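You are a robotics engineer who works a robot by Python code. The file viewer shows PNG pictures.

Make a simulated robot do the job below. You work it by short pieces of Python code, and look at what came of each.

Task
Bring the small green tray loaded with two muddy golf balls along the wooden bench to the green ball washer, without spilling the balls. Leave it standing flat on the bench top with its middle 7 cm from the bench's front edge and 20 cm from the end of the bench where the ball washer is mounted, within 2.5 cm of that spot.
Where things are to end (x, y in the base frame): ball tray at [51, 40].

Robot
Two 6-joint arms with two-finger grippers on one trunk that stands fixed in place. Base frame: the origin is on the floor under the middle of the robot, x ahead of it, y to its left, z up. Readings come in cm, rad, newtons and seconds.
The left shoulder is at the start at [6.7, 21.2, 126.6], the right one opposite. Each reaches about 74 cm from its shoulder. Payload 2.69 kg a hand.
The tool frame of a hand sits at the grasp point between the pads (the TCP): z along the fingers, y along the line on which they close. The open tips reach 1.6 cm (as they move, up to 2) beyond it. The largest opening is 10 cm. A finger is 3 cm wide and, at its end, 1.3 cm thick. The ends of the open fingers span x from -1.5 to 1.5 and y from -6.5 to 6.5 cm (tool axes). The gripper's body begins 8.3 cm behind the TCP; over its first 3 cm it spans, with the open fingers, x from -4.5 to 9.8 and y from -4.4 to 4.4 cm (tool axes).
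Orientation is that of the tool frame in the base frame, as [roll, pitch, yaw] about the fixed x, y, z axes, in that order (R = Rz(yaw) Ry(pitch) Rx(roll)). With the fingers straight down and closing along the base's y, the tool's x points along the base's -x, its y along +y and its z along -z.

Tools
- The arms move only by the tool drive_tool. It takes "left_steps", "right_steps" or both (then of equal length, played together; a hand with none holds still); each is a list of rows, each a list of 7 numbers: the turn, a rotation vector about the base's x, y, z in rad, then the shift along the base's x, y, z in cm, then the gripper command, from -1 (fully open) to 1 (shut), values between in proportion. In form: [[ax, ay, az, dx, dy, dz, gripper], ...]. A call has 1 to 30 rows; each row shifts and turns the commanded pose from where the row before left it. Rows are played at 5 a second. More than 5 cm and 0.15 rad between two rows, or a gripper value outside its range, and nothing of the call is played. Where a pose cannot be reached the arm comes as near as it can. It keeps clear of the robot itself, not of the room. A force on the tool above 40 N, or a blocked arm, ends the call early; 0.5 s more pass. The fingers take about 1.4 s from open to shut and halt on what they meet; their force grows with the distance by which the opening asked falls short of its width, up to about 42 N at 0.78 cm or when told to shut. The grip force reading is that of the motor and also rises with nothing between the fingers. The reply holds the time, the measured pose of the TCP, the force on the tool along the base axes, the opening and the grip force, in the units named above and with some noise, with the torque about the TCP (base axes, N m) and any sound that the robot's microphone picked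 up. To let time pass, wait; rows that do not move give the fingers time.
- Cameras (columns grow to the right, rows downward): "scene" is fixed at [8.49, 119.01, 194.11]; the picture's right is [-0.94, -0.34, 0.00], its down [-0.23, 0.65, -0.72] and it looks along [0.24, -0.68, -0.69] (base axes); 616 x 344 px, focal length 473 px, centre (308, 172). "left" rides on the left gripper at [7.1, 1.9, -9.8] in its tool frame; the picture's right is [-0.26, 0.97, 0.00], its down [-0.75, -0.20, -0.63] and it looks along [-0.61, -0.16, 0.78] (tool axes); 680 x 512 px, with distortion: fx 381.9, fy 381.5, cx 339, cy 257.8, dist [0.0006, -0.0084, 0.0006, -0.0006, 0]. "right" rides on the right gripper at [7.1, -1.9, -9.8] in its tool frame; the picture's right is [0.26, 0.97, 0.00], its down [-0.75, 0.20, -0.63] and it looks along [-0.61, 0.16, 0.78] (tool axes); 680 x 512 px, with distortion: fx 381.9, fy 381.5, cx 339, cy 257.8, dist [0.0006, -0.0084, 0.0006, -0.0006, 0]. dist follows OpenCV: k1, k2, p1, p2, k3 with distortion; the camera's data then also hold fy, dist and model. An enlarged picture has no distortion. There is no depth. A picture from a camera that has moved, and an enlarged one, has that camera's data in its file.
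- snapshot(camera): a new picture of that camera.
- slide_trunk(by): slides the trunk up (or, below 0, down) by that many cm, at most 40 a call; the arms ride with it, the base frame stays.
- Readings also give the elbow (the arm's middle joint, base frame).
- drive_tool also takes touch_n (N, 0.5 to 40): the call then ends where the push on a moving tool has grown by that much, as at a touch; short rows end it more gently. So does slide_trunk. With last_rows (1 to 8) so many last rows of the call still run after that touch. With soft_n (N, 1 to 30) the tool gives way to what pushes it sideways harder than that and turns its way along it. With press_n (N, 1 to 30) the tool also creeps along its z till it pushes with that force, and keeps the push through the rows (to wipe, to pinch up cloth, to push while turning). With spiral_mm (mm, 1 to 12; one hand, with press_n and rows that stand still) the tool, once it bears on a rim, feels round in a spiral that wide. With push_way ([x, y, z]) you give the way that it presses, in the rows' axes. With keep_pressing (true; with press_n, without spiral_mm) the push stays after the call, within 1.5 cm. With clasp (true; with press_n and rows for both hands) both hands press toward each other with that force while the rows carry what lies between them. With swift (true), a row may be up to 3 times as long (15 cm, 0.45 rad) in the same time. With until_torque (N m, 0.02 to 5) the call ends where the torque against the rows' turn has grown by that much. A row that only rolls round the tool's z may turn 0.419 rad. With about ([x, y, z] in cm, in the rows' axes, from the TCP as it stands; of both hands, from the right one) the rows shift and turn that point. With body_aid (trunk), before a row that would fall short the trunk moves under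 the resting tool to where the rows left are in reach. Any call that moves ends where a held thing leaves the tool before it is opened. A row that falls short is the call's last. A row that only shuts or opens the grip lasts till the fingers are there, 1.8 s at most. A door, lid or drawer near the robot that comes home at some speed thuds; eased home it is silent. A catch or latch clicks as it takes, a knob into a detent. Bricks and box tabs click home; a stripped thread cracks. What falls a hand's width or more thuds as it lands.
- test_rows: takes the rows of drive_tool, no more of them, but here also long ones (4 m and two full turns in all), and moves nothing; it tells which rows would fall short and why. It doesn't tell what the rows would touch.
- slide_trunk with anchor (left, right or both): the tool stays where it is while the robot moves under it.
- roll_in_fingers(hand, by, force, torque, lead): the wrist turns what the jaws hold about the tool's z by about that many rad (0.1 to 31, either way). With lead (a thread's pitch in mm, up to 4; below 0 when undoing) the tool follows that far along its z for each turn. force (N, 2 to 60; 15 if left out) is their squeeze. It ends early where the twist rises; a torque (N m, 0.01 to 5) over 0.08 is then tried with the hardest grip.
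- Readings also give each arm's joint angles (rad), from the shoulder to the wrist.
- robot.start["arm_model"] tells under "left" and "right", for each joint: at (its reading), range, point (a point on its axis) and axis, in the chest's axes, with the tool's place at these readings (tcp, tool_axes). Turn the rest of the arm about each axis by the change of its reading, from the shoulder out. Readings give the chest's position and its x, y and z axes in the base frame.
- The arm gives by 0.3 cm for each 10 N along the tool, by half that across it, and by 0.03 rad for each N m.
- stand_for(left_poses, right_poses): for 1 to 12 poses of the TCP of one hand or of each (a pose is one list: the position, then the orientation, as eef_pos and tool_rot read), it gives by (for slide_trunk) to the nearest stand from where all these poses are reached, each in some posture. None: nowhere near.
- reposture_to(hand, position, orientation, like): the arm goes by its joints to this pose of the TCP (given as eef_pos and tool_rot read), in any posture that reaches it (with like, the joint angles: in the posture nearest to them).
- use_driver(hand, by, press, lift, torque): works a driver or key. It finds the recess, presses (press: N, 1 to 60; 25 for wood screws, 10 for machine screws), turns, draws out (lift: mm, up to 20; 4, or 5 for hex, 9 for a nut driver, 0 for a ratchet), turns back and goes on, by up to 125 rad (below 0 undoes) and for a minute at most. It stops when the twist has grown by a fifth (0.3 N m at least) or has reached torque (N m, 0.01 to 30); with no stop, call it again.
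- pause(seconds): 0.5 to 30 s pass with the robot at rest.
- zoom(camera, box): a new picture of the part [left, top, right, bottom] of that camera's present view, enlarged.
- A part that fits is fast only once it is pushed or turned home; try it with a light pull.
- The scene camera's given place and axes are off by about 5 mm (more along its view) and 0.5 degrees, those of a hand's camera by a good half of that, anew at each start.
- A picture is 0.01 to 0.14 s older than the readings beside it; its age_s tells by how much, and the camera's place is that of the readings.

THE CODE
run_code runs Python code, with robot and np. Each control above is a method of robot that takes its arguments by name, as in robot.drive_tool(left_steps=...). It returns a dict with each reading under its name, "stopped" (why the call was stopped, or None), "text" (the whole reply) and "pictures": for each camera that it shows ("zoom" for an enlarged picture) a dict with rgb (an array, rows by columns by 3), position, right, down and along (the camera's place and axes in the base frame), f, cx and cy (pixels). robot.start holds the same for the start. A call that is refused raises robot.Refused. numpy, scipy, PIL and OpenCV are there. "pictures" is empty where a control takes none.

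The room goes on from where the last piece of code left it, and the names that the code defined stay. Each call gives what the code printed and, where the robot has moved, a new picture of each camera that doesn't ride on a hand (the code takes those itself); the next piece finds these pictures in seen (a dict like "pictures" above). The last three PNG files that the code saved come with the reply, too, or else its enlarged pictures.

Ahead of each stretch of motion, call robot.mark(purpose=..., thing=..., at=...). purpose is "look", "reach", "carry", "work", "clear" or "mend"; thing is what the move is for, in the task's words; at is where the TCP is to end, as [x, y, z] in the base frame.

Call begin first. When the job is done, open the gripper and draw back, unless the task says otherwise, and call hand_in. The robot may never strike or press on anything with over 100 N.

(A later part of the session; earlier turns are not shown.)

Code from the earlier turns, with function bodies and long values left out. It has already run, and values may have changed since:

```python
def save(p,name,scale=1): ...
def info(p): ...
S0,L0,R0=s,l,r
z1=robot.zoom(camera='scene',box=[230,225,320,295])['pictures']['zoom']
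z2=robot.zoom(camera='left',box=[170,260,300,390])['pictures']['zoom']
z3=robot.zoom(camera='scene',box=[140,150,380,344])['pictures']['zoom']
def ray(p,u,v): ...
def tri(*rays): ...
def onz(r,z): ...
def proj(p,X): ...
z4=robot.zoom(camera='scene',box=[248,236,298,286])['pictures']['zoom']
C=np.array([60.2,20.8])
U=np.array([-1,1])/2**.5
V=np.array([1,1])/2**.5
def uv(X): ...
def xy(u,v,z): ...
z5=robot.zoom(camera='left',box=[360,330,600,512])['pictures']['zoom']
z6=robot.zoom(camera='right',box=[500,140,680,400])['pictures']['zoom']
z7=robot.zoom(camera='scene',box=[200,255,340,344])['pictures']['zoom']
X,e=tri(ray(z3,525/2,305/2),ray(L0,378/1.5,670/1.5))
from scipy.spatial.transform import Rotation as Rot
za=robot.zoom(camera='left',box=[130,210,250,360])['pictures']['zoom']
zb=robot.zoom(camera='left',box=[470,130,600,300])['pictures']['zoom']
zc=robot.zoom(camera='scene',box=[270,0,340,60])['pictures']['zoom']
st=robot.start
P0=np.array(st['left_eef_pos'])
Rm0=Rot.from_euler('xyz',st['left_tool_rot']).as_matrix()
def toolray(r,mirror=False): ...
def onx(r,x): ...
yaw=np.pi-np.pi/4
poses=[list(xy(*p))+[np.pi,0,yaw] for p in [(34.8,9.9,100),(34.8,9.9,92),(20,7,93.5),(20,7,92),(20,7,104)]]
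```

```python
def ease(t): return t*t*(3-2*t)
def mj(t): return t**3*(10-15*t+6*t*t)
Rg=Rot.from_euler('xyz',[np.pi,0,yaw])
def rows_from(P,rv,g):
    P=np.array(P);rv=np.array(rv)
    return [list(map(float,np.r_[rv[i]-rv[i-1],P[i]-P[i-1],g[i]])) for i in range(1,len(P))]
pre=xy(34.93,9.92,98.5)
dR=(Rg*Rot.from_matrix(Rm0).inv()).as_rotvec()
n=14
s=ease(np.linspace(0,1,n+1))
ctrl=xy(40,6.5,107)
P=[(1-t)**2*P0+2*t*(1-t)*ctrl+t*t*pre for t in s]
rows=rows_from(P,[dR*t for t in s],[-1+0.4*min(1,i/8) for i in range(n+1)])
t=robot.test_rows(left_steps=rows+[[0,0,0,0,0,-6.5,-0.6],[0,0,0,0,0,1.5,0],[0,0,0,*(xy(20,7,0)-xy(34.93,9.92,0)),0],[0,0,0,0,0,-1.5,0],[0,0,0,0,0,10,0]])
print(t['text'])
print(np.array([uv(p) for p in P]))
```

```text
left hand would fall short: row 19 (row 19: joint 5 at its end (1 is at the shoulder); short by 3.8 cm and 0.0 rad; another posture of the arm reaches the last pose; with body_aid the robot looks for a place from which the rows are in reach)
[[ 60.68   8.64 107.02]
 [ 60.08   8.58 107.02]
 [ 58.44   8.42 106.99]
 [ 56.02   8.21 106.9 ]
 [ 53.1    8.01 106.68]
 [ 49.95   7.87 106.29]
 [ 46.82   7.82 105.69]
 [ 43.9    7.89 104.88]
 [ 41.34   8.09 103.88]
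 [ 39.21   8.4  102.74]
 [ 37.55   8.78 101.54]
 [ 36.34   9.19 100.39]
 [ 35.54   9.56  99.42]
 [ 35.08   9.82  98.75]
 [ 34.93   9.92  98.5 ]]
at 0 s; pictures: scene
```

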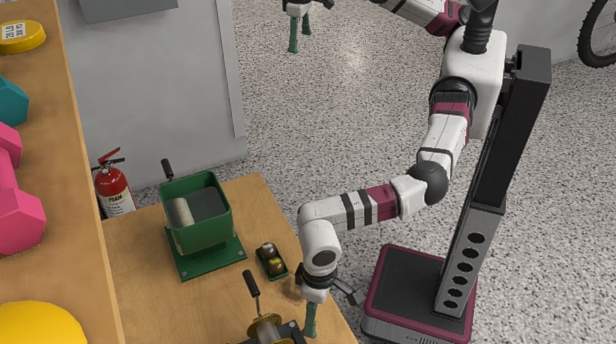

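```python
from scipy.optimize import least_squares
M=st['arm_model']['left']
def fk(q,chest):
    R=np.eye(3);t=np.zeros(3);pts=[]
    for i in range(7):
        p=np.array(M['point'][i]);a=np.array(M['axis'][i])
        pts.append(R@p+t+chest)
        Ri=Rot.from_rotvec(a*(q[i]-M['at'][i])).as_matrix()
        t=t+R@(p-Ri@p);R=R@Ri
    return R@np.array(M['tcp'])+t+chest,R@np.array(M['tool_axes']).T,pts
def ik(P,Rt,q0,chest):
    def f(q):
        p,R,_=fk(q,chest);return np.r_[p-P,30*Rot.from_matrix(R@Rt.as_matrix().T).as_rotvec(),q[2]]
    r=least_squares(f,q0);return r.x,r.cost
ch=np.array(st['chest position'])
for dz in (0,5,8,-10):
    print('dz',dz)
    q=np.array(M['at'])
    for i in range(n+1):
        q,c=ik(P[i],Rot.from_rotvec(dR*s[i])*Rot.from_matrix(Rm0),q,ch+[0,0,dz])
        if i%7==0:print(uv(P[i]),q.round(2),round(c,3))
    for p in [(34.9,9.9,92),(34.9,9.9,94),(27,7.5,94),(20,7,94),(20,7,92),(20,7,96),(20,7,98),(20,7,102),(22,3,101),(24,0,102),(28,0,102),(20,-3,100)]:
        q,c=ik(xy(*p),Rg,q,ch+[0,0,dz]);print(p,q.round(2),round(c,3),'elbow',uv(fk(q,ch+[0,0,dz])[2][3]))
```

```text
dz 0
[ 60.68   8.64 107.02] [-0.2   1.69 -0.    1.05  1.77 -1.46 -0.58] 0.0
[ 43.9    7.89 104.88] [ 0.09  1.46 -0.    1.58  1.46 -1.66 -0.36] 0.0
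[34.93  9.92 98.5 ] [ 0.43  0.97 -0.    1.38  0.94 -1.88 -0.81] 0.0
(34.9, 9.9, 92) [ 0.41  0.84  0.    1.23  0.8  -1.73 -0.92] 0.0 elbow [ 43.12 -13.44 110.57]
(34.9, 9.9, 94) [ 0.41  0.88 -0.    1.29  0.84 -1.78 -0.88] 0.0 elbow [ 43.78 -13.09 111.35]
(27, 7.5, 94) [ 0.51  0.69  0.    1.36  0.67 -1.89 -0.77] 0.0 elbow [ 38.38 -13.82 109.06]
(20, 7, 94) [ 0.67  0.52 -0.    1.2   0.5  -1.89 -0.77] 0.0 elbow [ 31.69 -14.13 109.42]
(20, 7, 92) [ 0.66  0.5  -0.    1.14  0.47 -1.82 -0.79] 0.0 elbow [ 31.44 -14.56 108.96]
(20, 7, 96) [ 0.68  0.54 -0.    1.25  0.52 -1.95 -0.75] 0.0 elbow [ 31.87 -13.65 109.99]
(20, 7, 98) [ 0.7   0.57  0.    1.29  0.55 -2.01 -0.72] 0.0 elbow [ 31.99 -13.13 110.66]
(20, 7, 102) [ 0.75  0.61 -0.    1.36  0.62 -2.11 -0.68] 0.0 elbow [ 32.03 -12.05 112.29]
(22, 3, 101) [ 0.58  0.64 -0.    1.67  0.74 -2.2  -0.52] 0.0 elbow [ 35.91 -13.57 109.38]
(24, 0, 102) [ 0.47  0.72 -0.    1.9   0.91 -2.25 -0.34] 0.0 elbow [ 39.61 -13.93 109.05]
(28, 0, 102) [ 0.35  0.91 -0.    1.98  1.09 -2.13 -0.29] 0.0 elbow [ 45.44 -13.74 111.15]
(20, -3, 100) [ 0.5   0.48 -0.    1.91  0.65 -2.33 -0.39] 0.0 elbow [ 34.28 -16.93 105.83]
dz 5
[ 60.68   8.64 107.02] [-0.13  1.54  0.    1.05  1.61 -1.44 -0.57] 0.0
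[ 43.9    7.89 104.88] [ 0.09  1.31 -0.    1.54  1.31 -1.64 -0.4 ] 0.0
[34.93  9.92 98.5 ] [ 0.41  0.87  0.    1.27  0.83 -1.77 -0.89] 0.0
(34.9, 9.9, 92) [ 0.44  0.75  0.    1.04  0.7  -1.59 -1.01] 0.0 elbow [ 41.03 -14.05 114.14]
(34.9, 9.9, 94) [ 0.42  0.79  0.    1.13  0.74 -1.65 -0.97] 0.0 elbow [ 41.96 -13.87 114.61]
(27, 7.5, 94) [ 0.5   0.62 -0.    1.21  0.58 -1.75 -0.85] 0.0 elbow [ 37.19 -14.95 112.66]
(20, 7, 94) [ 0.66  0.47 -0.    1.03  0.44 -1.72 -0.83] 0.0 elbow [ 30.88 -15.09 113.51]
(20, 7, 92) [ 0.66  0.45  0.    0.94  0.42 -1.64 -0.86] 0.0 elbow [ 30.35 -15.33 113.41]
(20, 7, 96) [ 0.66  0.49  0.    1.11  0.46 -1.79 -0.81] 0.0 elbow [ 31.28 -14.75 113.78]
(20, 7, 98) [ 0.67  0.51 -0.    1.17  0.48 -1.86 -0.78] 0.0 elbow [ 31.57 -14.35 114.17]
(20, 7, 102) [ 0.69  0.55  0.    1.27  0.54 -1.98 -0.74] 0.0 elbow [ 31.94 -13.39 115.31]
(22, 3, 101) [ 0.52  0.56  0.    1.58  0.61 -2.07 -0.61] 0.0 elbow [ 35.61 -15.43 112.19]
(24, 0, 102) [ 0.41  0.61  0.    1.82  0.72 -2.15 -0.48] 0.0 elbow [ 38.94 -16.31 111.3 ]
(28, 0, 102) [ 0.29  0.77  0.    1.9   0.88 -2.07 -0.43] 0.0 elbow [ 44.22 -16.08 112.68]
(20, -3, 100) [ 0.43  0.4  -0.    1.8   0.48 -2.19 -0.53] 0.0 elbow [ 34.17 -19.43 108.76]
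dz 8
[ 60.68   8.64 107.02] [-0.08  1.45  0.    1.01  1.51 -1.44 -0.59] 0.0
[ 43.9    7.89 104.88] [ 0.09  1.22 -0.    1.5   1.21 -1.63 -0.43] 0.0
[34.93  9.92 98.5 ] [ 0.42  0.82  0.    1.18  0.77 -1.69 -0.95] 0.0
(34.9, 9.9, 92) [ 0.48  0.7  -0.    0.87  0.65 -1.48 -1.08] 0.0 elbow [ 39.28 -14.08 116.81]
(34.9, 9.9, 94) [ 0.45  0.74  0.    0.99  0.68 -1.56 -1.04] 0.0 elbow [ 40.5  -14.1  116.97]
(27, 7.5, 94) [ 0.5   0.58  0.    1.09  0.54 -1.64 -0.9 ] 0.0 elbow [ 36.2  -15.41 115.18]
(20, 7, 94) [ 0.67  0.44  0.    0.89  0.41 -1.59 -0.87] 0.0 elbow [ 30.02 -15.41 116.44]
(20, 7, 92) [ 0.7   0.42  0.    0.77  0.39 -1.5  -0.9 ] 0.0 elbow [ 29.17 -15.45 116.74]
(20, 7, 96) [ 0.66  0.46 -0.    0.99  0.43 -1.68 -0.84] 0.0 elbow [ 30.63 -15.22 116.44]
(20, 7, 98) [ 0.66  0.48  0.    1.07  0.45 -1.75 -0.82] 0.0 elbow [ 31.09 -14.93 116.62]
(20, 7, 102) [ 0.67  0.52  0.    1.2   0.5  -1.89 -0.77] 0.0 elbow [ 31.69 -14.13 117.42]
(22, 3, 101) [ 0.49  0.52 -0.    1.51  0.54 -1.99 -0.66] 0.0 elbow [ 35.33 -16.46 114.16]
(24, 0, 102) [ 0.38  0.56 -0.    1.75  0.62 -2.08 -0.56] 0.0 elbow [ 38.52 -17.65 113.02]
(28, 0, 102) [ 0.26  0.69  0.    1.84  0.77 -2.02 -0.51] 0.0 elbow [ 43.44 -17.47 114.01]
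(20, -3, 100) [ 0.4   0.35 -0.    1.73  0.41 -2.1  -0.59] 0.0 elbow [ 34.12 -20.72 110.85]
dz -10
[ 60.68   8.64 107.02] [ 0.02  1.81 -0.    0.91  1.75 -1.73 -0.64] 0.0
[ 43.9    7.89 104.88] [ 0.24  1.65 -0.    1.53  1.65 -1.8  -0.36] 0.0
[34.93  9.92 98.5 ] [ 0.56  1.13 -0.    1.47  1.13 -2.06 -0.71] 0.0
(34.9, 9.9, 92) [ 0.46  1.03  0.    1.43  1.01 -1.94 -0.77] 0.0 elbow [ 45.51 -11.45 105.28]
(34.9, 9.9, 94) [ 0.49  1.07 -0.    1.45  1.05 -1.98 -0.74] 0.0 elbow [ 45.71 -11.03 106.38]
(27, 7.5, 94) [ 0.61  0.85 -0.    1.53  0.89 -2.13 -0.62] 0.0 elbow [ 39.5  -11.   103.56]
(20, 7, 94) [ 0.78  0.63 -0.    1.38  0.65 -2.16 -0.66] 0.0 elbow [ 31.97 -11.51 103.24]
(20, 7, 92) [ 0.75  0.61  0.    1.36  0.62 -2.11 -0.68] 0.0 elbow [ 32.03 -12.05 102.29]
(20, 7, 96) [ 0.81  0.65 -0.    1.39  0.68 -2.21 -0.64] 0.0 elbow [ 31.85 -10.99 104.27]
(20, 7, 98) [ 0.85  0.67  0.    1.4   0.71 -2.25 -0.62] 0.0 elbow [ 31.66 -10.49 105.37]
(20, 7, 102) [ 0.93  0.71 -0.    1.4   0.75 -2.33 -0.59] 0.0 elbow [ 31.11  -9.6  107.8 ]
(22, 3, 101) [ 0.76  0.79 -0.    1.74  1.03 -2.39 -0.32] 0.0 elbow [ 35.76 -10.03 105.33]
(24, 0, 102) [ 0.67  0.93  0.    1.95  1.32 -2.36 -0.09] 0.0 elbow [ 40.22  -9.83 106.23]
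(28, 0, 102) [ 0.54  1.15 -0.    2.01  1.48 -2.19 -0.1 ] 0.0 elbow [ 46.39 -10.32 109.06]
(20, -3, 100) [ 0.69  0.7   0.    2.02  1.16 -2.49 -0.02] 0.0 elbow [ 35.04 -11.52 102.51]
at 0 s; pictures: none, as the robot has not moved
```

```python
robot.mark(purpose='reach',thing='small green tray with two golf balls',at=[float(x) for x in xy(34.93,9.92,92.1)])
r=robot.drive_tool(left_steps=rows)
print(r['text'])
L1=robot.snapshot(camera='left')['pictures']['left'];save(L1,'l.png',1.5)
c=proj(L1,xy(34.93,9.92,91));print(c)
y1=robot.zoom(camera='left',box=[int(c[0]-130),int(c[1]-130),int(c[0]+130),int(c[1]+110)])['pictures']['zoom'];save(y1,'y1.png',2);print(info(y1))
```

```text
clock: 3.3
left_eef_pos: [42.55, 52.49, 98.57]
left_tool_rot: [-3.135, 0.0, 2.357]
left_force: [0.3, -0.4, -0.5]
left_ft_torque: [-0.01, -0.02, -0.01]
left_gripper_width: 7.98
left_grip_force: 0.0
left_joint angles: [0.443, 0.965, 0.0, 1.372, 0.937, -1.881, -0.819]
left_elbow: [19.78, 43.87, 113.52]
right_eef_pos: [52.6, 1.35, 127.91]
right_tool_rot: [3.142, 0.001, -3.141]
right_force: [0.3, -0.1, 0.1]
right_ft_torque: [0.0, -0.02, 0.0]
right_gripper_width: 9.99
right_grip_force: 0.1
right_joint angles: [1.988, 0.11, 0.0, 0.117, -2.73, 2.007, -2.772]
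right_elbow: [33.5, -11.07, 140.77]
left joints allow a turn about the tool's z of: [2.094, -3.84]
trunk travel left (down, up): [-82.3, 11.7]
chest position: [0.04, 0.1, 126.51]
chest axes: [[1.0, 0.0, -0.0002], [0.0, 1.0, -0.0002], [0.0002, 0.0002, 1.0]]
[339.13806181 148.84401881]
{'position': array([ 38.85,  59.02, 108.41]), 'right': array([ 0.865 ,  0.5018, -0.0058]), 'down': array([ 0.3923, -0.6689,  0.6314]), 'along': array([ 0.3129, -0.5485, -0.7755]), 'f': 813.0, 'cx': 339.6, 'cy': 512.8, 'age_s': 0.042}
at 3 s; pictures: scene, l.png, y1.png
```

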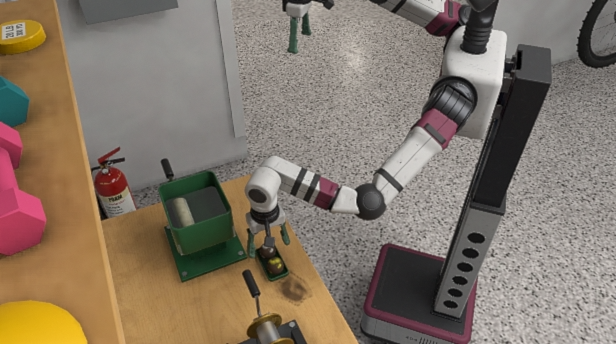

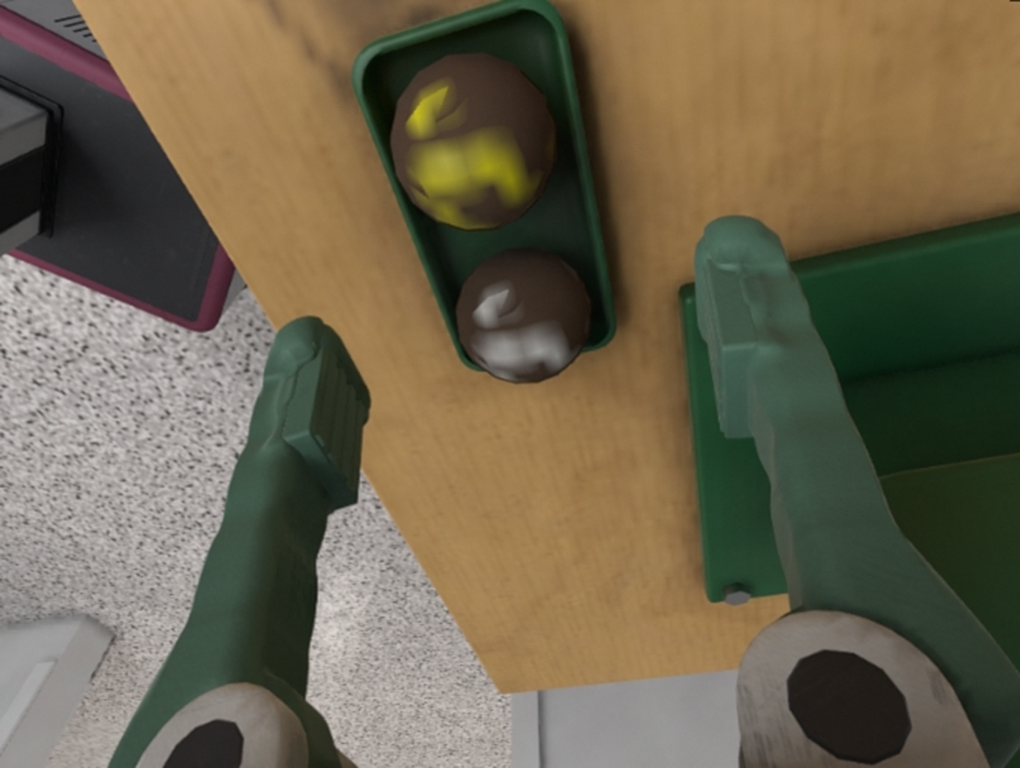

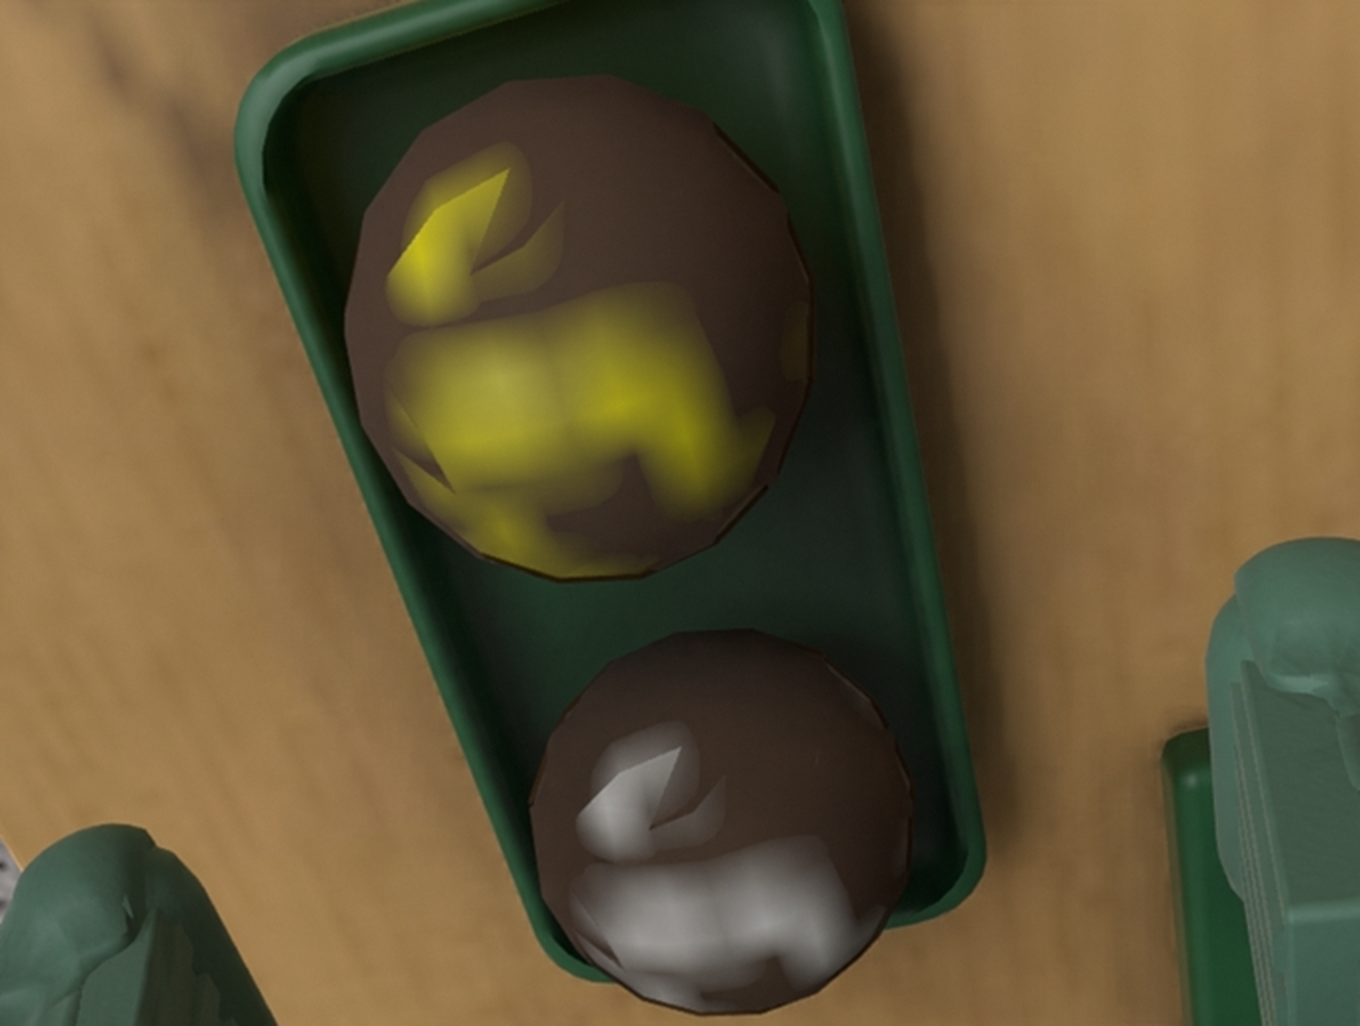

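```python
def T(*a):
    X,e=tri(*a);return uv(X),e
print('yellow',T(ray(y1,581/2,328/2),ray(z2,622/2,510/2)),T(ray(y1,581/2,328/2),ray(z1,620/2,401/2)))
print('ymark',T(ray(y1,509/2,169/2),ray(z2,647/2,506/2)))
print('wmark',T(ray(y1,681/2,746/2),ray(z2,495/2,759/2)))
print('plate top',T(ray(y1,1190/2,778/2),ray(z2,838/2,848/2)))
print('plate bot',T(ray(y1,1170/2,738/2),ray(z2,848/2,788/2)))
print('bolt3',T(ray(L1,737/1.5,597/1.5),ray(L0,317/1.5,662/1.5),ray(R0,888/1.5,303/1.5)))
print('corner',T(ray(L1,500/1.5,693/1.5),ray(L0,122/1.5,655/1.5),ray(R0,697/1.5,208/1.5)))
for z in (90.9,91.1):
  print(z)
  for a in [(240,170),(390,570),(535,930),(848,20),(915,430),(985,840),(900,925),(350,35)]:
    print(a,uv(onz(ray(y1,a[0]/2,a[1]/2),z)))
print('edge',[uv(onz(ray(L1,a[0]/1.5,a[1]/1.5),90)) for a in [(73,0),(270,322),(500,693),(738,669)]])
print('balls',uv(onz(ray(y1,581/2,328/2),92.35)),uv(onz(ray(y1,721/2,821/2),92.35)))
# finger symmetry in the camera
P1=np.array(r['left_eef_pos']);R1=Rot.from_euler('xyz',r['left_tool_rot']).as_matrix()
for a in [(306,431),(723,348)]:
    o,d=ray(L1,a[0]/1.5,a[1]/1.5);print(onx((R1.T@(o-P1),R1.T@d),1.0))
```

```text
yellow (array([38.03,  9.76, 92.72]), [0.05, 0.05]) (array([38.12,  9.98, 93.09]), [0.12, 0.12])
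ymark (array([39.66,  9.74, 93.91]), [0.04, 0.04])
wmark (array([34.2 ,  9.74, 93.85]), [0.03, 0.03])
plate top (array([30.75, 15.19, 91.16]), [0.04, 0.04])
plate bot (array([30.72, 15.17, 90.13]), [0.04, 0.04])
bolt3 (array([12.05, 16.31, 91.58]), [0.22, 0.07, 0.18])
corner (array([-0.39, -0.22, 89.65]), [0.27, 0.32, 0.43])
90.9
(240, 170) [39.82  6.79 90.9 ]
(390, 570) [35.62  6.7  90.9 ]
(535, 930) [30.43  6.74 90.9 ]
(848, 20) [39.55 12.75 90.9 ]
(915, 430) [35.67 12.71 90.9 ]
(985, 840) [30.33 12.71 90.9 ]
(900, 925) [29.29 11.43 90.9 ]
(350, 35) [40.62  8.26 90.9 ]
91.1
(240, 170) [39.85  6.84 91.1 ]
(390, 570) [35.7   6.77 91.1 ]
(535, 930) [30.57  6.8  91.1 ]
(848, 20) [39.57 12.74 91.1 ]
(915, 430) [35.74 12.71 91.1 ]
(985, 840) [30.46 12.69 91.1 ]
(900, 925) [29.44 11.43 91.1 ]
(350, 35) [40.63  8.3  91.1 ]
edge [array([4.365e+01, 8.000e-02, 9.000e+01]), array([3.302e+01, 1.000e-02, 9.000e+01]), array([-2.3e-01, -8.0e-02,  9.0e+01]), array([-0.63, 16.85, 90.  ])]
balls [37.95  9.77 92.35] [32.33  9.73 92.35]
[ 1.   -3.67 -1.97]
[ 1.    3.98 -2.06]
at 3 s; pictures: none, as the robot has not moved
```

```python
cmd=pre.copy()
goal=xy(35.05,9.67,92.12)
n=8;s=ease(np.linspace(0,1,n+1));sx=ease(np.clip(np.linspace(0,2,n+1),0,1))
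P=[cmd+(goal-cmd)*np.array([a,a,b]) for a,b in zip(sx,s)]
robot.mark(purpose='reach',thing='small green tray with two golf balls',at=[float(x) for x in goal])
r=robot.drive_tool(left_steps=rows_from(P,np.zeros((n+1,3)),[-0.6,-0.56,-0.52]+[-0.48]*(n-2)),touch_n=4)
cmd=goal
def brief(r): print({k:r[k] for k in ['stopped','clock','left_eef_pos','left_tool_rot','left_force','left_ft_torque','left_gripper_width','left_grip_force','left_joint angles']})
print(r['text'])
L2=robot.snapshot(camera='left')['pictures']['left'];save(L2,'l.png',1.5)
zz=robot.zoom(camera='scene',box=[230,225,320,295])['pictures']['zoom'];save(zz,'zz.png',2)
```

```text
clock: 6.4
left_eef_pos: [42.33, 52.44, 92.23]
left_tool_rot: [-3.135, 0.002, 2.357]
left_force: [0.9, 0.4, 1.4]
left_ft_torque: [0.01, 0.01, 0.03]
left_gripper_width: 7.58
left_grip_force: 0.0
left_joint angles: [0.405, 0.85, 0.0, 1.243, 0.81, -1.74, -0.911]
left_elbow: [19.62, 41.93, 110.3]
right_eef_pos: [52.61, 1.35, 127.9]
right_tool_rot: [3.142, 0.001, -3.141]
right_force: [-1.2, 0.3, 0.2]
right_ft_torque: [0.01, 0.01, 0.0]
right_gripper_width: 9.99
right_grip_force: 0.0
right_joint angles: [1.988, 0.11, 0.0, 0.117, -2.73, 2.007, -2.772]
right_elbow: [33.5, -11.07, 140.77]
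left joints allow a turn about the tool's z of: [2.094, -3.84]
trunk travel left (down, up): [-82.3, 11.7]
chest position: [0.05, 0.1, 126.51]
chest axes: [[1.0, 0.0, -0.0003], [0.0, 1.0, -0.0002], [0.0003, 0.0002, 1.0]]
at 6 s; pictures: scene, l.png, zz.png
```

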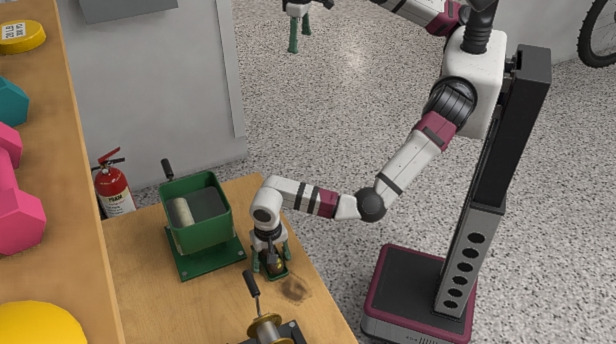

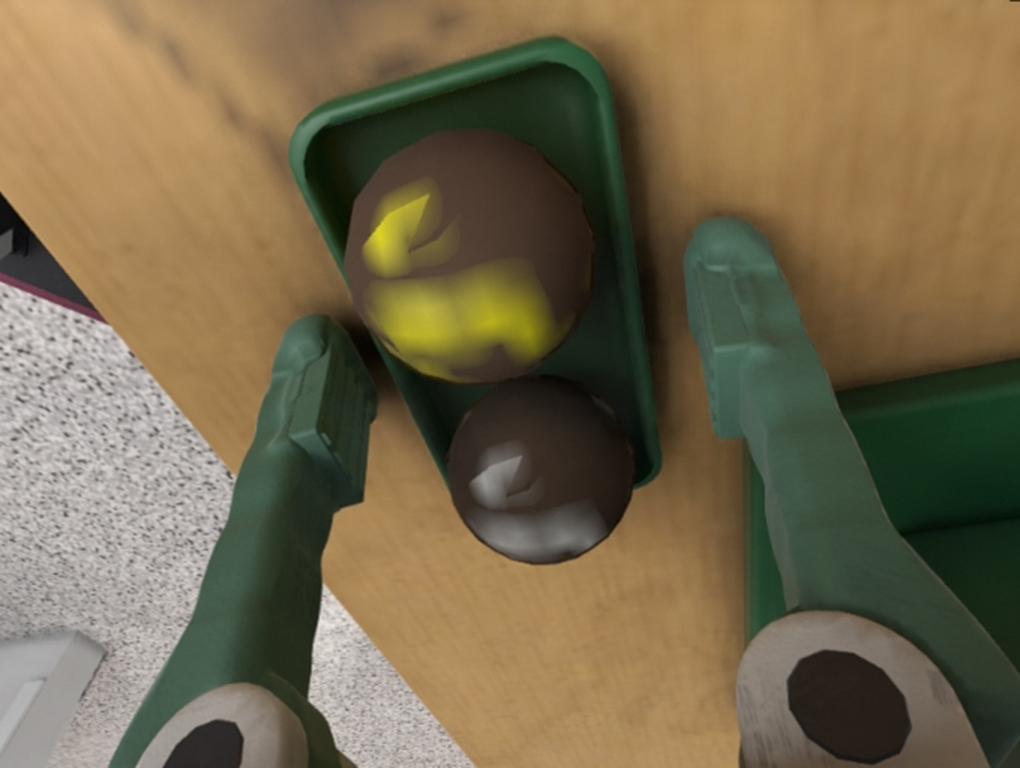

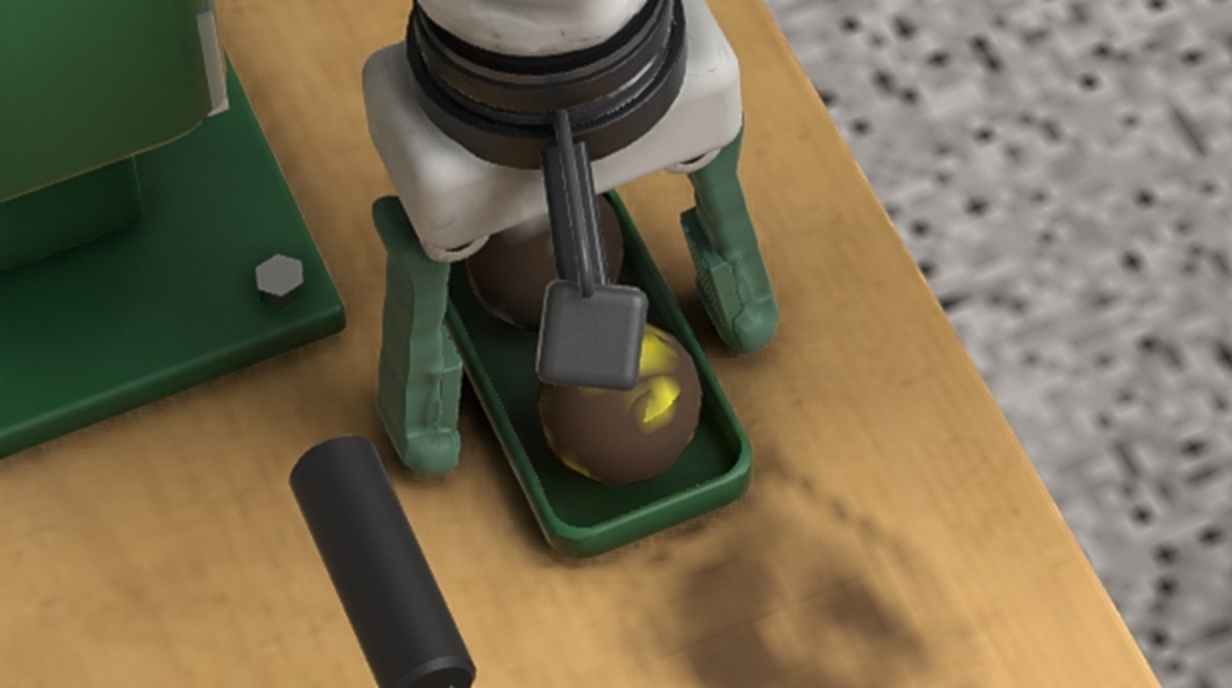

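```python
for z in (90.9,91.1,91.3):
  print(z,[uv(onz(ray(L2,a[0]/1.5,a[1]/1.5),z)).tolist() for a in [(292,172),(380,352),(610,90),(645,330),(661,460),(640,487)]])
print(T(ray(y1,509/2,169/2),ray(L2,429/1.5,194/1.5)))
print(uv(r['left_eef_pos']))
```

```text
90.9 [[39.73, 6.76, 90.9], [35.42, 6.72, 90.9], [39.6, 12.76, 90.9], [34.46, 12.78, 90.9], [30.09, 12.73, 90.9], [29.12, 12.05, 90.9]]
91.1 [[39.77, 6.84, 91.1], [35.55, 6.81, 91.1], [39.64, 12.74, 91.1], [34.61, 12.76, 91.1], [30.31, 12.72, 91.1], [29.36, 12.05, 91.1]]
91.3 [[39.82, 6.94, 91.3], [35.67, 6.9, 91.3], [39.69, 12.72, 91.3], [34.75, 12.75, 91.3], [30.53, 12.7, 91.3], [29.6, 12.03, 91.3]]
(array([39.67,  9.8 , 93.93]), [0.03, 0.03])
[35.01  9.74 92.23]
at 6 s; pictures: none, as the robot has not moved
```

```python
robot.mark(purpose='reach',thing='small green tray with two golf balls',at=[float(x) for x in cmd+[0,0,-0.1]])
r=robot.drive_tool(left_steps=[[0,0,0,0,0,-0.1,-0.36],[0,0,0,0,0,0,-0.24],[0,0,0,0,0,0,-0.16],[0,0,0,0,0,0,-0.08],[0,0,0,0,0,0,-0.08]])
cmd=cmd+[0,0,-0.1]
print(r['text'])
L3=robot.snapshot(camera='left')['pictures']['left'];save(L3,'l.png',1.5)
zz=robot.zoom(camera='scene',box=[230,225,320,295])['pictures']['zoom'];save(zz,'zz.png',2)
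```

```text
clock: 7.9
left_eef_pos: [42.29, 52.49, 91.93]
left_tool_rot: [-3.139, -0.003, 2.359]
left_force: [0.0, 0.4, 0.5]
left_mean force: [0.04, -0.11, 0.86]
left_ft_torque: [0.01, -0.03, -0.02]
left_gripper_width: 5.78
left_grip_force: 16.7
left_joint angles: [0.401, 0.846, 0.0, 1.248, 0.801, -1.737, -0.908]
left_elbow: [19.64, 41.79, 110.39]
right_eef_pos: [52.6, 1.34, 127.91]
right_tool_rot: [3.142, 0.001, -3.141]
right_force: [0.7, -0.1, -0.1]
right_mean force: [-0.3, 0.04, 0.11]
right_ft_torque: [-0.03, -0.01, 0.02]
right_gripper_width: 9.99
right_grip_force: 0.0
right_joint angles: [1.988, 0.11, 0.0, 0.117, -2.73, 2.007, -2.772]
right_elbow: [33.5, -11.07, 140.77]
left joints allow a turn about the tool's z of: [2.094, -3.84]
trunk travel left (down, up): [-82.3, 11.7]
chest position: [0.04, 0.09, 126.51]
chest axes: [[1.0, 0.0, -0.0002], [0.0, 1.0, -0.0002], [0.0002, 0.0002, 1.0]]
at 8 s; pictures: scene, l.png, zz.png
```

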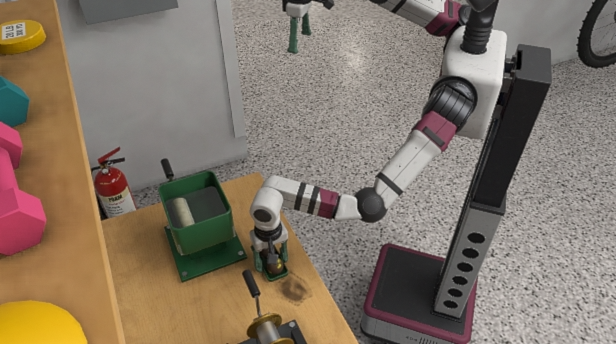

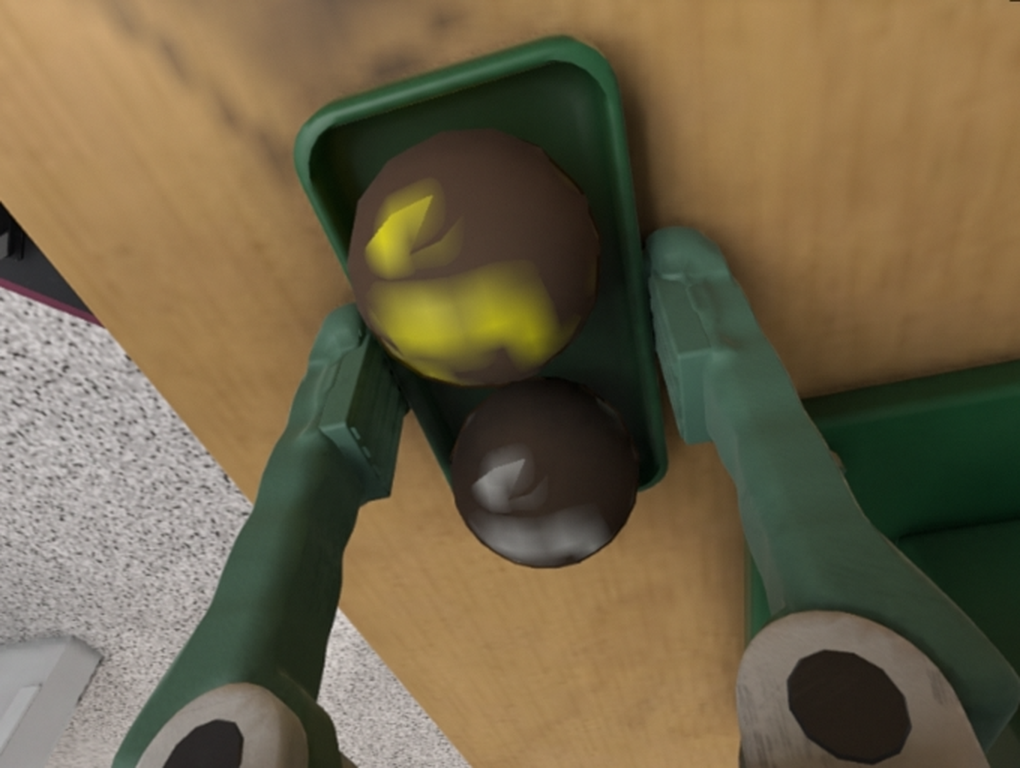

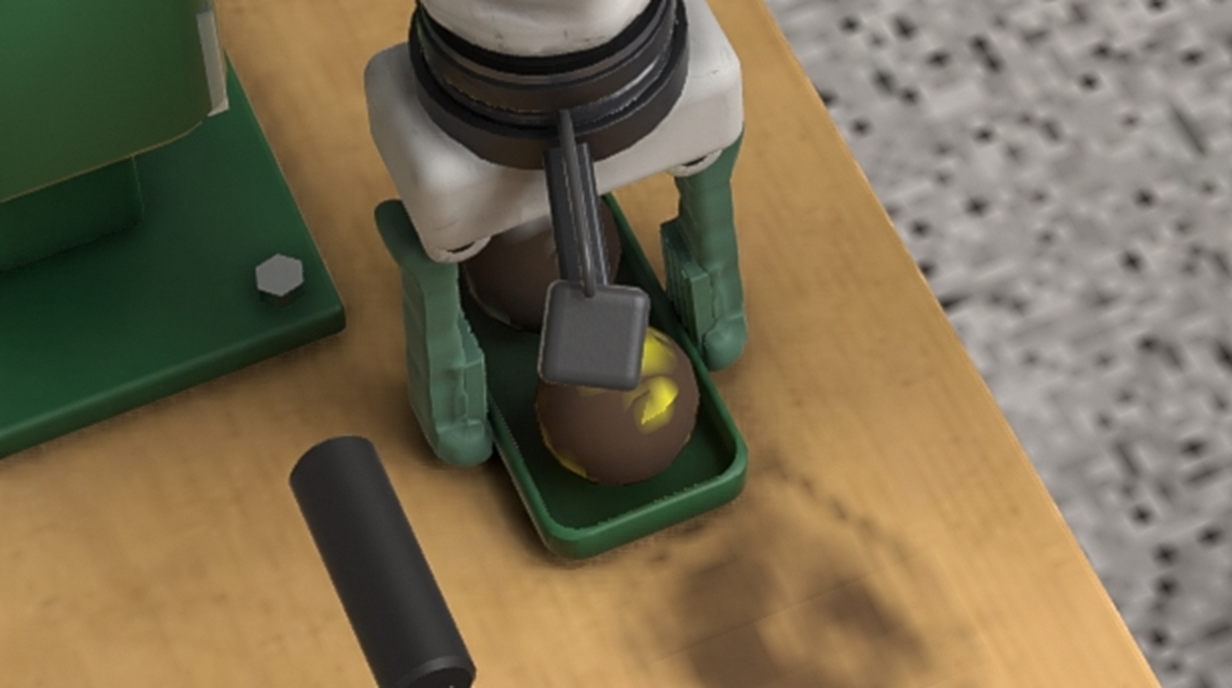

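```python
G=-0.08
zg=cmd[2]
dest=np.array([51.05,39.9,zg])
robot.mark(purpose='carry',thing='small green tray with two golf balls',at=[float(x) for x in dest])
n=5;s=ease(np.linspace(0,1,n+1))
goal=cmd+[0,0,2.0]
r=robot.drive_tool(left_steps=rows_from([cmd+(goal-cmd)*t for t in s],np.zeros((n+1,3)),[G]*(n+1)))
cmd=goal
print(r['text'])
L4=robot.snapshot(camera='left')['pictures']['left'];save(L4,'l.png',1.5)
zz=robot.zoom(camera='scene',box=[200,185,340,295])['pictures']['zoom'];save(zz,'zz.png',2)
```

```text
clock: 9.3
left_eef_pos: [42.24, 52.63, 94.0]
left_tool_rot: [-3.139, -0.003, 2.359]
left_force: [-0.6, -0.2, -0.3]
left_ft_torque: [0.02, -0.03, -0.02]
left_gripper_width: 5.78
left_grip_force: 0.1
left_joint angles: [0.403, 0.888, 0.0, 1.3, 0.846, -1.782, -0.876]
left_elbow: [19.47, 42.53, 111.32]
right_eef_pos: [52.62, 1.35, 127.9]
right_tool_rot: [3.142, 0.001, -3.141]
right_force: [0.8, -0.5, 1.1]
right_ft_torque: [0.0, 0.01, -0.02]
right_gripper_width: 9.99
right_grip_force: 0.1
right_joint angles: [1.988, 0.11, 0.0, 0.117, -2.73, 2.007, -2.772]
right_elbow: [33.5, -11.07, 140.77]
left joints allow a turn about the tool's z of: [2.094, -3.84]
trunk travel left (down, up): [-82.3, 11.7]
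chest position: [0.06, 0.11, 126.51]
chest axes: [[1.0, 0.0, -0.0003], [0.0, 1.0, -0.0003], [0.0003, 0.0003, 1.0]]
at 9 s; pictures: scene, l.png, zz.png
```

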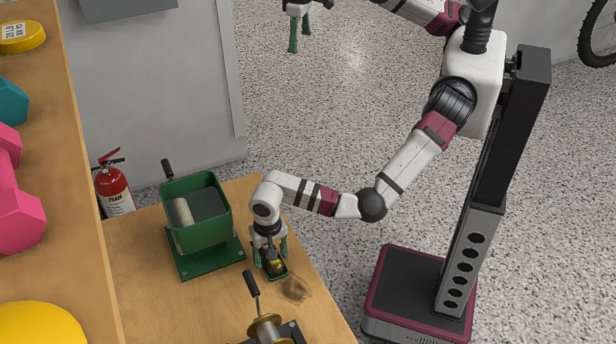

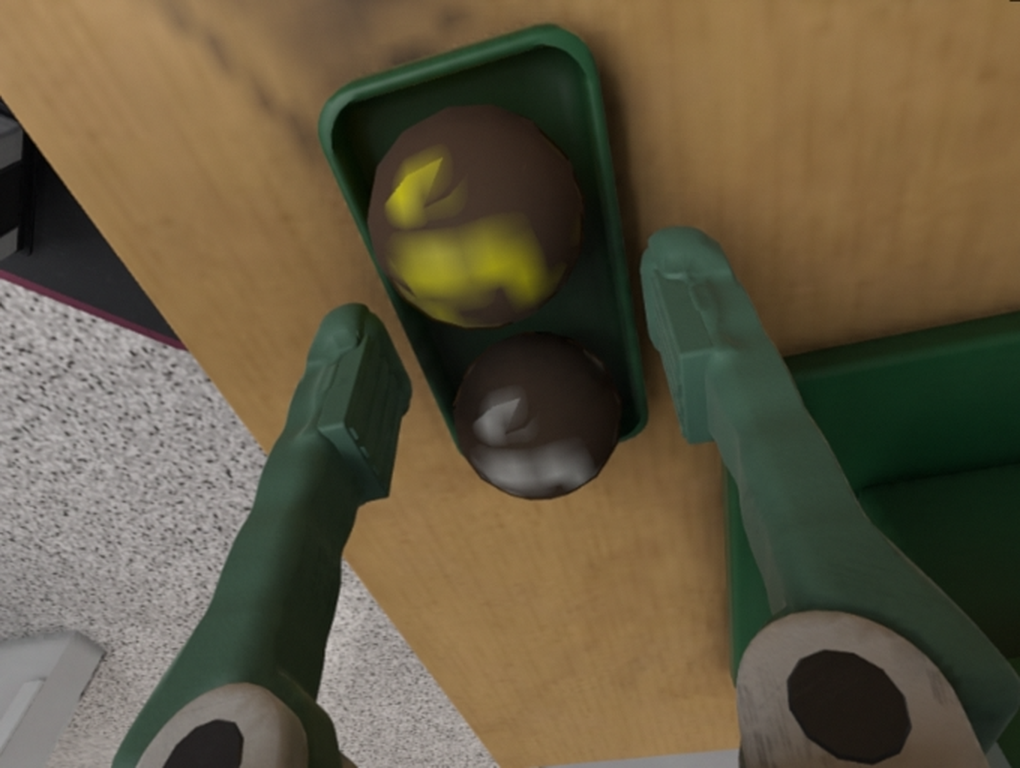

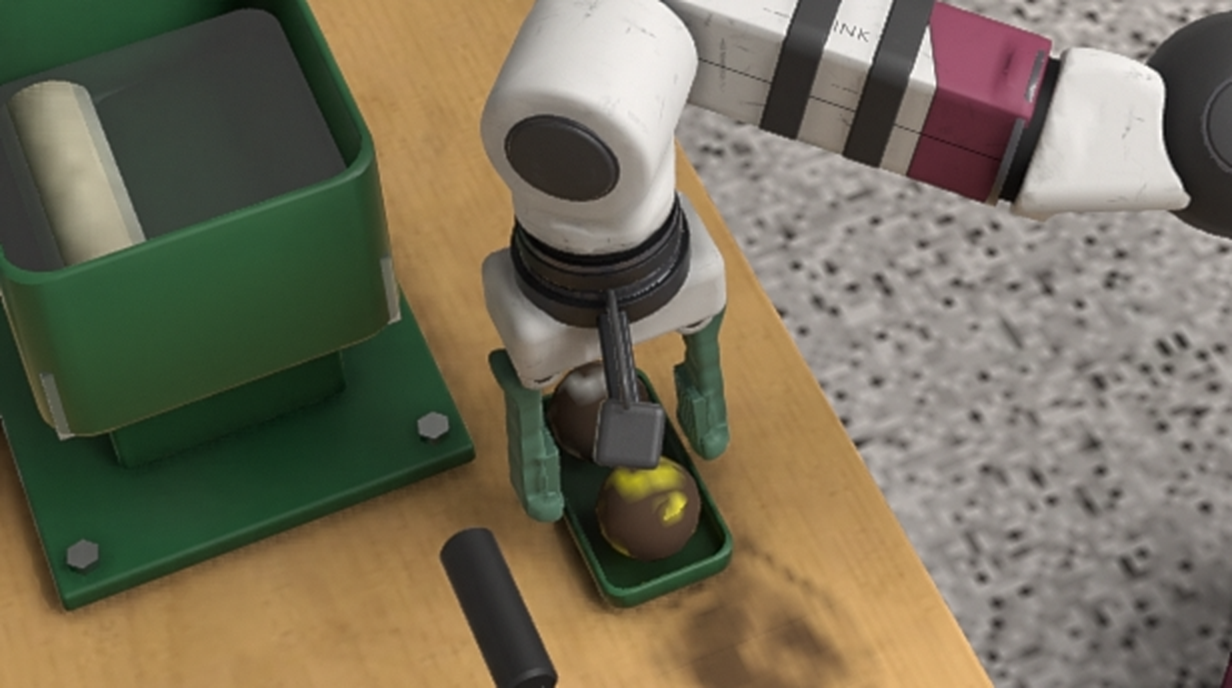

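```python
print([uv(onz(ray(L4,a[0]/1.5,a[1]/1.5),91.05)).tolist() for a in [(321,142),(400,325),(598,75),(647,415)]])
goal=xy(35.05,9.75,zg)
robot.mark(purpose='mend',thing='small green tray with two golf balls',at=[float(x) for x in goal])
n=4;s=ease(np.linspace(0,1,n+1))
rows=[[0,0,0,0,0,0,-0.44]]+rows_from([cmd+(goal-cmd)*t for t in s],np.zeros((n+1,3)),[-0.44]*(n+1))
G=0.04
rows+=[[0,0,0,0,0,0,-0.26],[0,0,0,0,0,0,G],[0,0,0,0,0,0,G],[0,0,0,0,0,0,G]]
r=robot.drive_tool(left_steps=rows)
cmd=goal
print(r['stopped']);print(r['text'])
L5=robot.snapshot(camera='left')['pictures']['left'];save(L5,'l.png',1.5)
zz=robot.zoom(camera='scene',box=[230,225,320,295])['pictures']['zoom'];save(zz,'zz.png',2)
```

```text
[[39.79, 6.92, 91.05], [35.06, 6.83, 91.05], [39.55, 12.81, 91.05], [30.21, 12.76, 91.05]]
None
clock: 12.9
left_eef_pos: [42.37, 52.67, 91.96]
left_tool_rot: [-3.139, -0.003, 2.359]
left_force: [0.6, 0.3, 0.2]
left_mean force: [0.07, 0.01, 0.55]
left_ft_torque: [0.01, -0.04, 0.02]
left_gripper_width: 5.78
left_grip_force: 36.3
left_joint angles: [0.412, 0.846, 0.0, 1.225, 0.798, -1.731, -0.92]
left_elbow: [20.1, 41.74, 110.56]
right_eef_pos: [52.6, 1.34, 127.91]
right_tool_rot: [3.142, 0.001, -3.141]
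right_force: [-0.2, -0.1, -0.2]
right_mean force: [0.14, 0.01, 0.08]
right_ft_torque: [0.02, 0.02, -0.04]
right_gripper_width: 9.99
right_grip_force: 0.0
right_joint angles: [1.988, 0.11, 0.0, 0.117, -2.73, 2.007, -2.772]
right_elbow: [33.5, -11.07, 140.77]
left joints allow a turn about the tool's z of: [2.094, -3.84]
trunk travel left (down, up): [-82.3, 11.7]
chest position: [0.04, 0.1, 126.51]
chest axes: [[1.0, 0.0, -0.0002], [0.0, 1.0, -0.0002], [0.0002, 0.0002, 1.0]]
at 13 s; pictures: scene, l.png, zz.png
```

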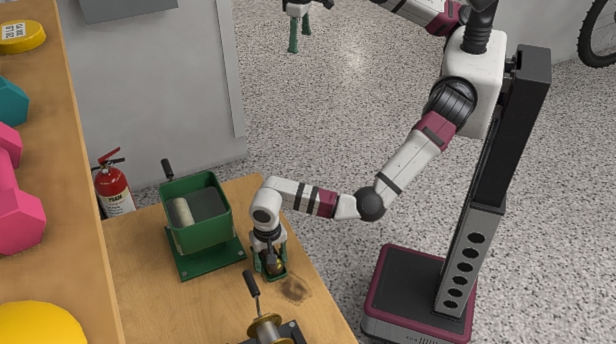

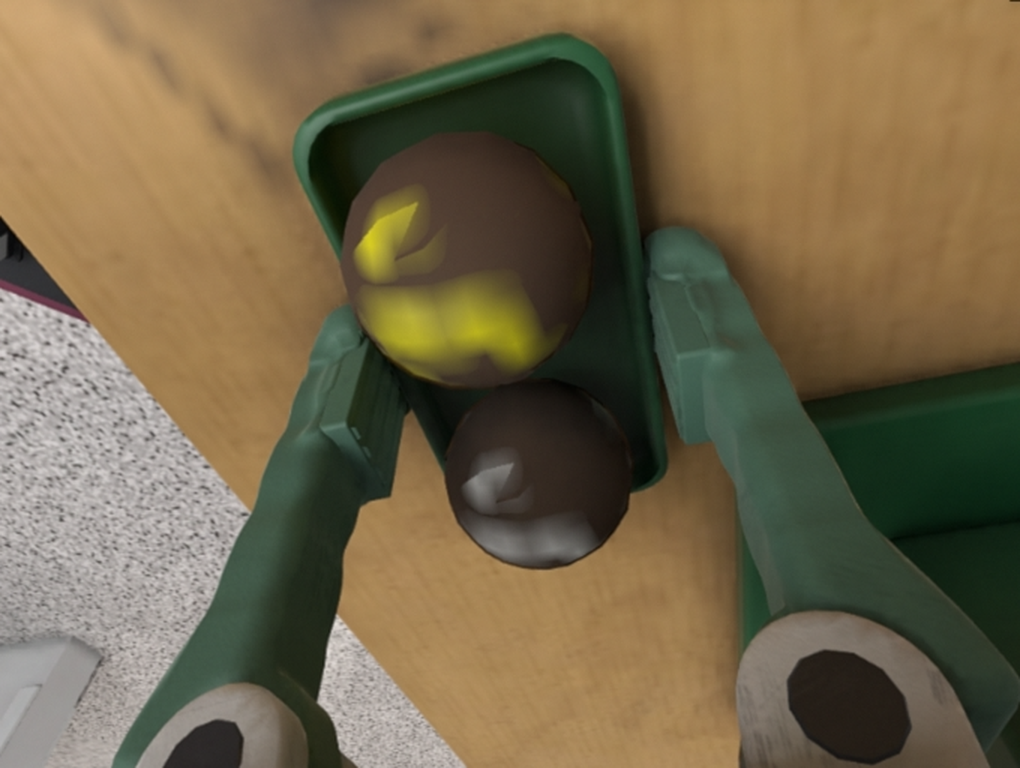

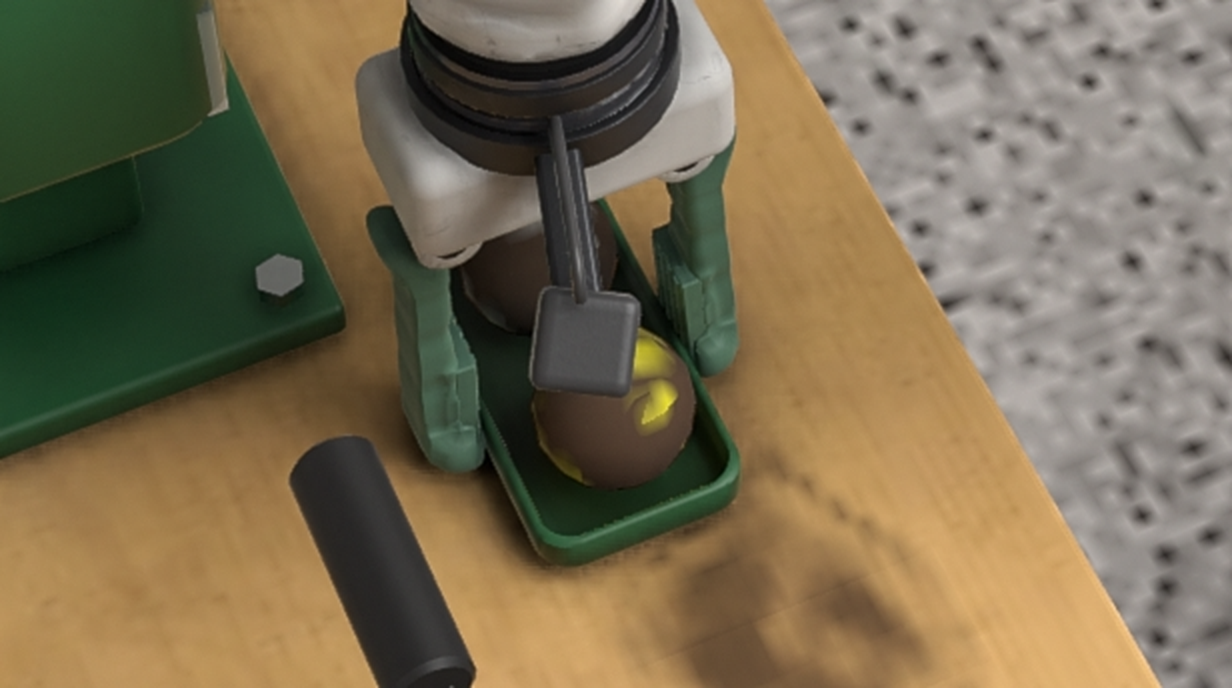

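```python
robot.mark(purpose='carry',thing='small green tray with two golf balls',at=[float(x) for x in dest])
n=5;s=ease(np.linspace(0,1,n+1))
goal=cmd+[0,0,1.8]
r=robot.drive_tool(left_steps=rows_from([cmd+(goal-cmd)*t for t in s],np.zeros((n+1,3)),[G]*(n+1)))
cmd=goal
print(r['stopped']);print(r['text'])
L6=robot.snapshot(camera='left')['pictures']['left'];save(L6,'l.png',1.5)
zz=robot.zoom(camera='scene',box=[200,185,340,295])['pictures']['zoom'];save(zz,'zz.png',2)
```

```text
None
clock: 14.2
left_eef_pos: [42.13, 52.53, 93.73]
left_tool_rot: [-3.139, -0.003, 2.359]
left_force: [-0.2, -0.2, -2.8]
left_ft_torque: [0.0, -0.01, 0.0]
left_gripper_width: 5.78
left_grip_force: 35.6
left_joint angles: [0.401, 0.883, 0.0, 1.295, 0.843, -1.777, -0.88]
left_elbow: [19.69, 42.45, 111.33]
right_eef_pos: [52.62, 1.37, 127.9]
right_tool_rot: [3.142, 0.001, -3.141]
right_force: [-0.9, -0.2, 0.2]
right_ft_torque: [0.0, 0.01, 0.01]
right_gripper_width: 9.99
right_grip_force: 0.0
right_joint angles: [1.988, 0.11, 0.0, 0.117, -2.73, 2.007, -2.772]
right_elbow: [33.5, -11.07, 140.77]
left joints allow a turn about the tool's z of: [2.094, -3.84]
trunk travel left (down, up): [-82.3, 11.7]
chest position: [0.06, 0.12, 126.51]
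chest axes: [[1.0, 0.0, -0.0003], [0.0, 1.0, -0.0004], [0.0003, 0.0004, 1.0]]
at 14 s; pictures: scene, l.png, zz.png
```

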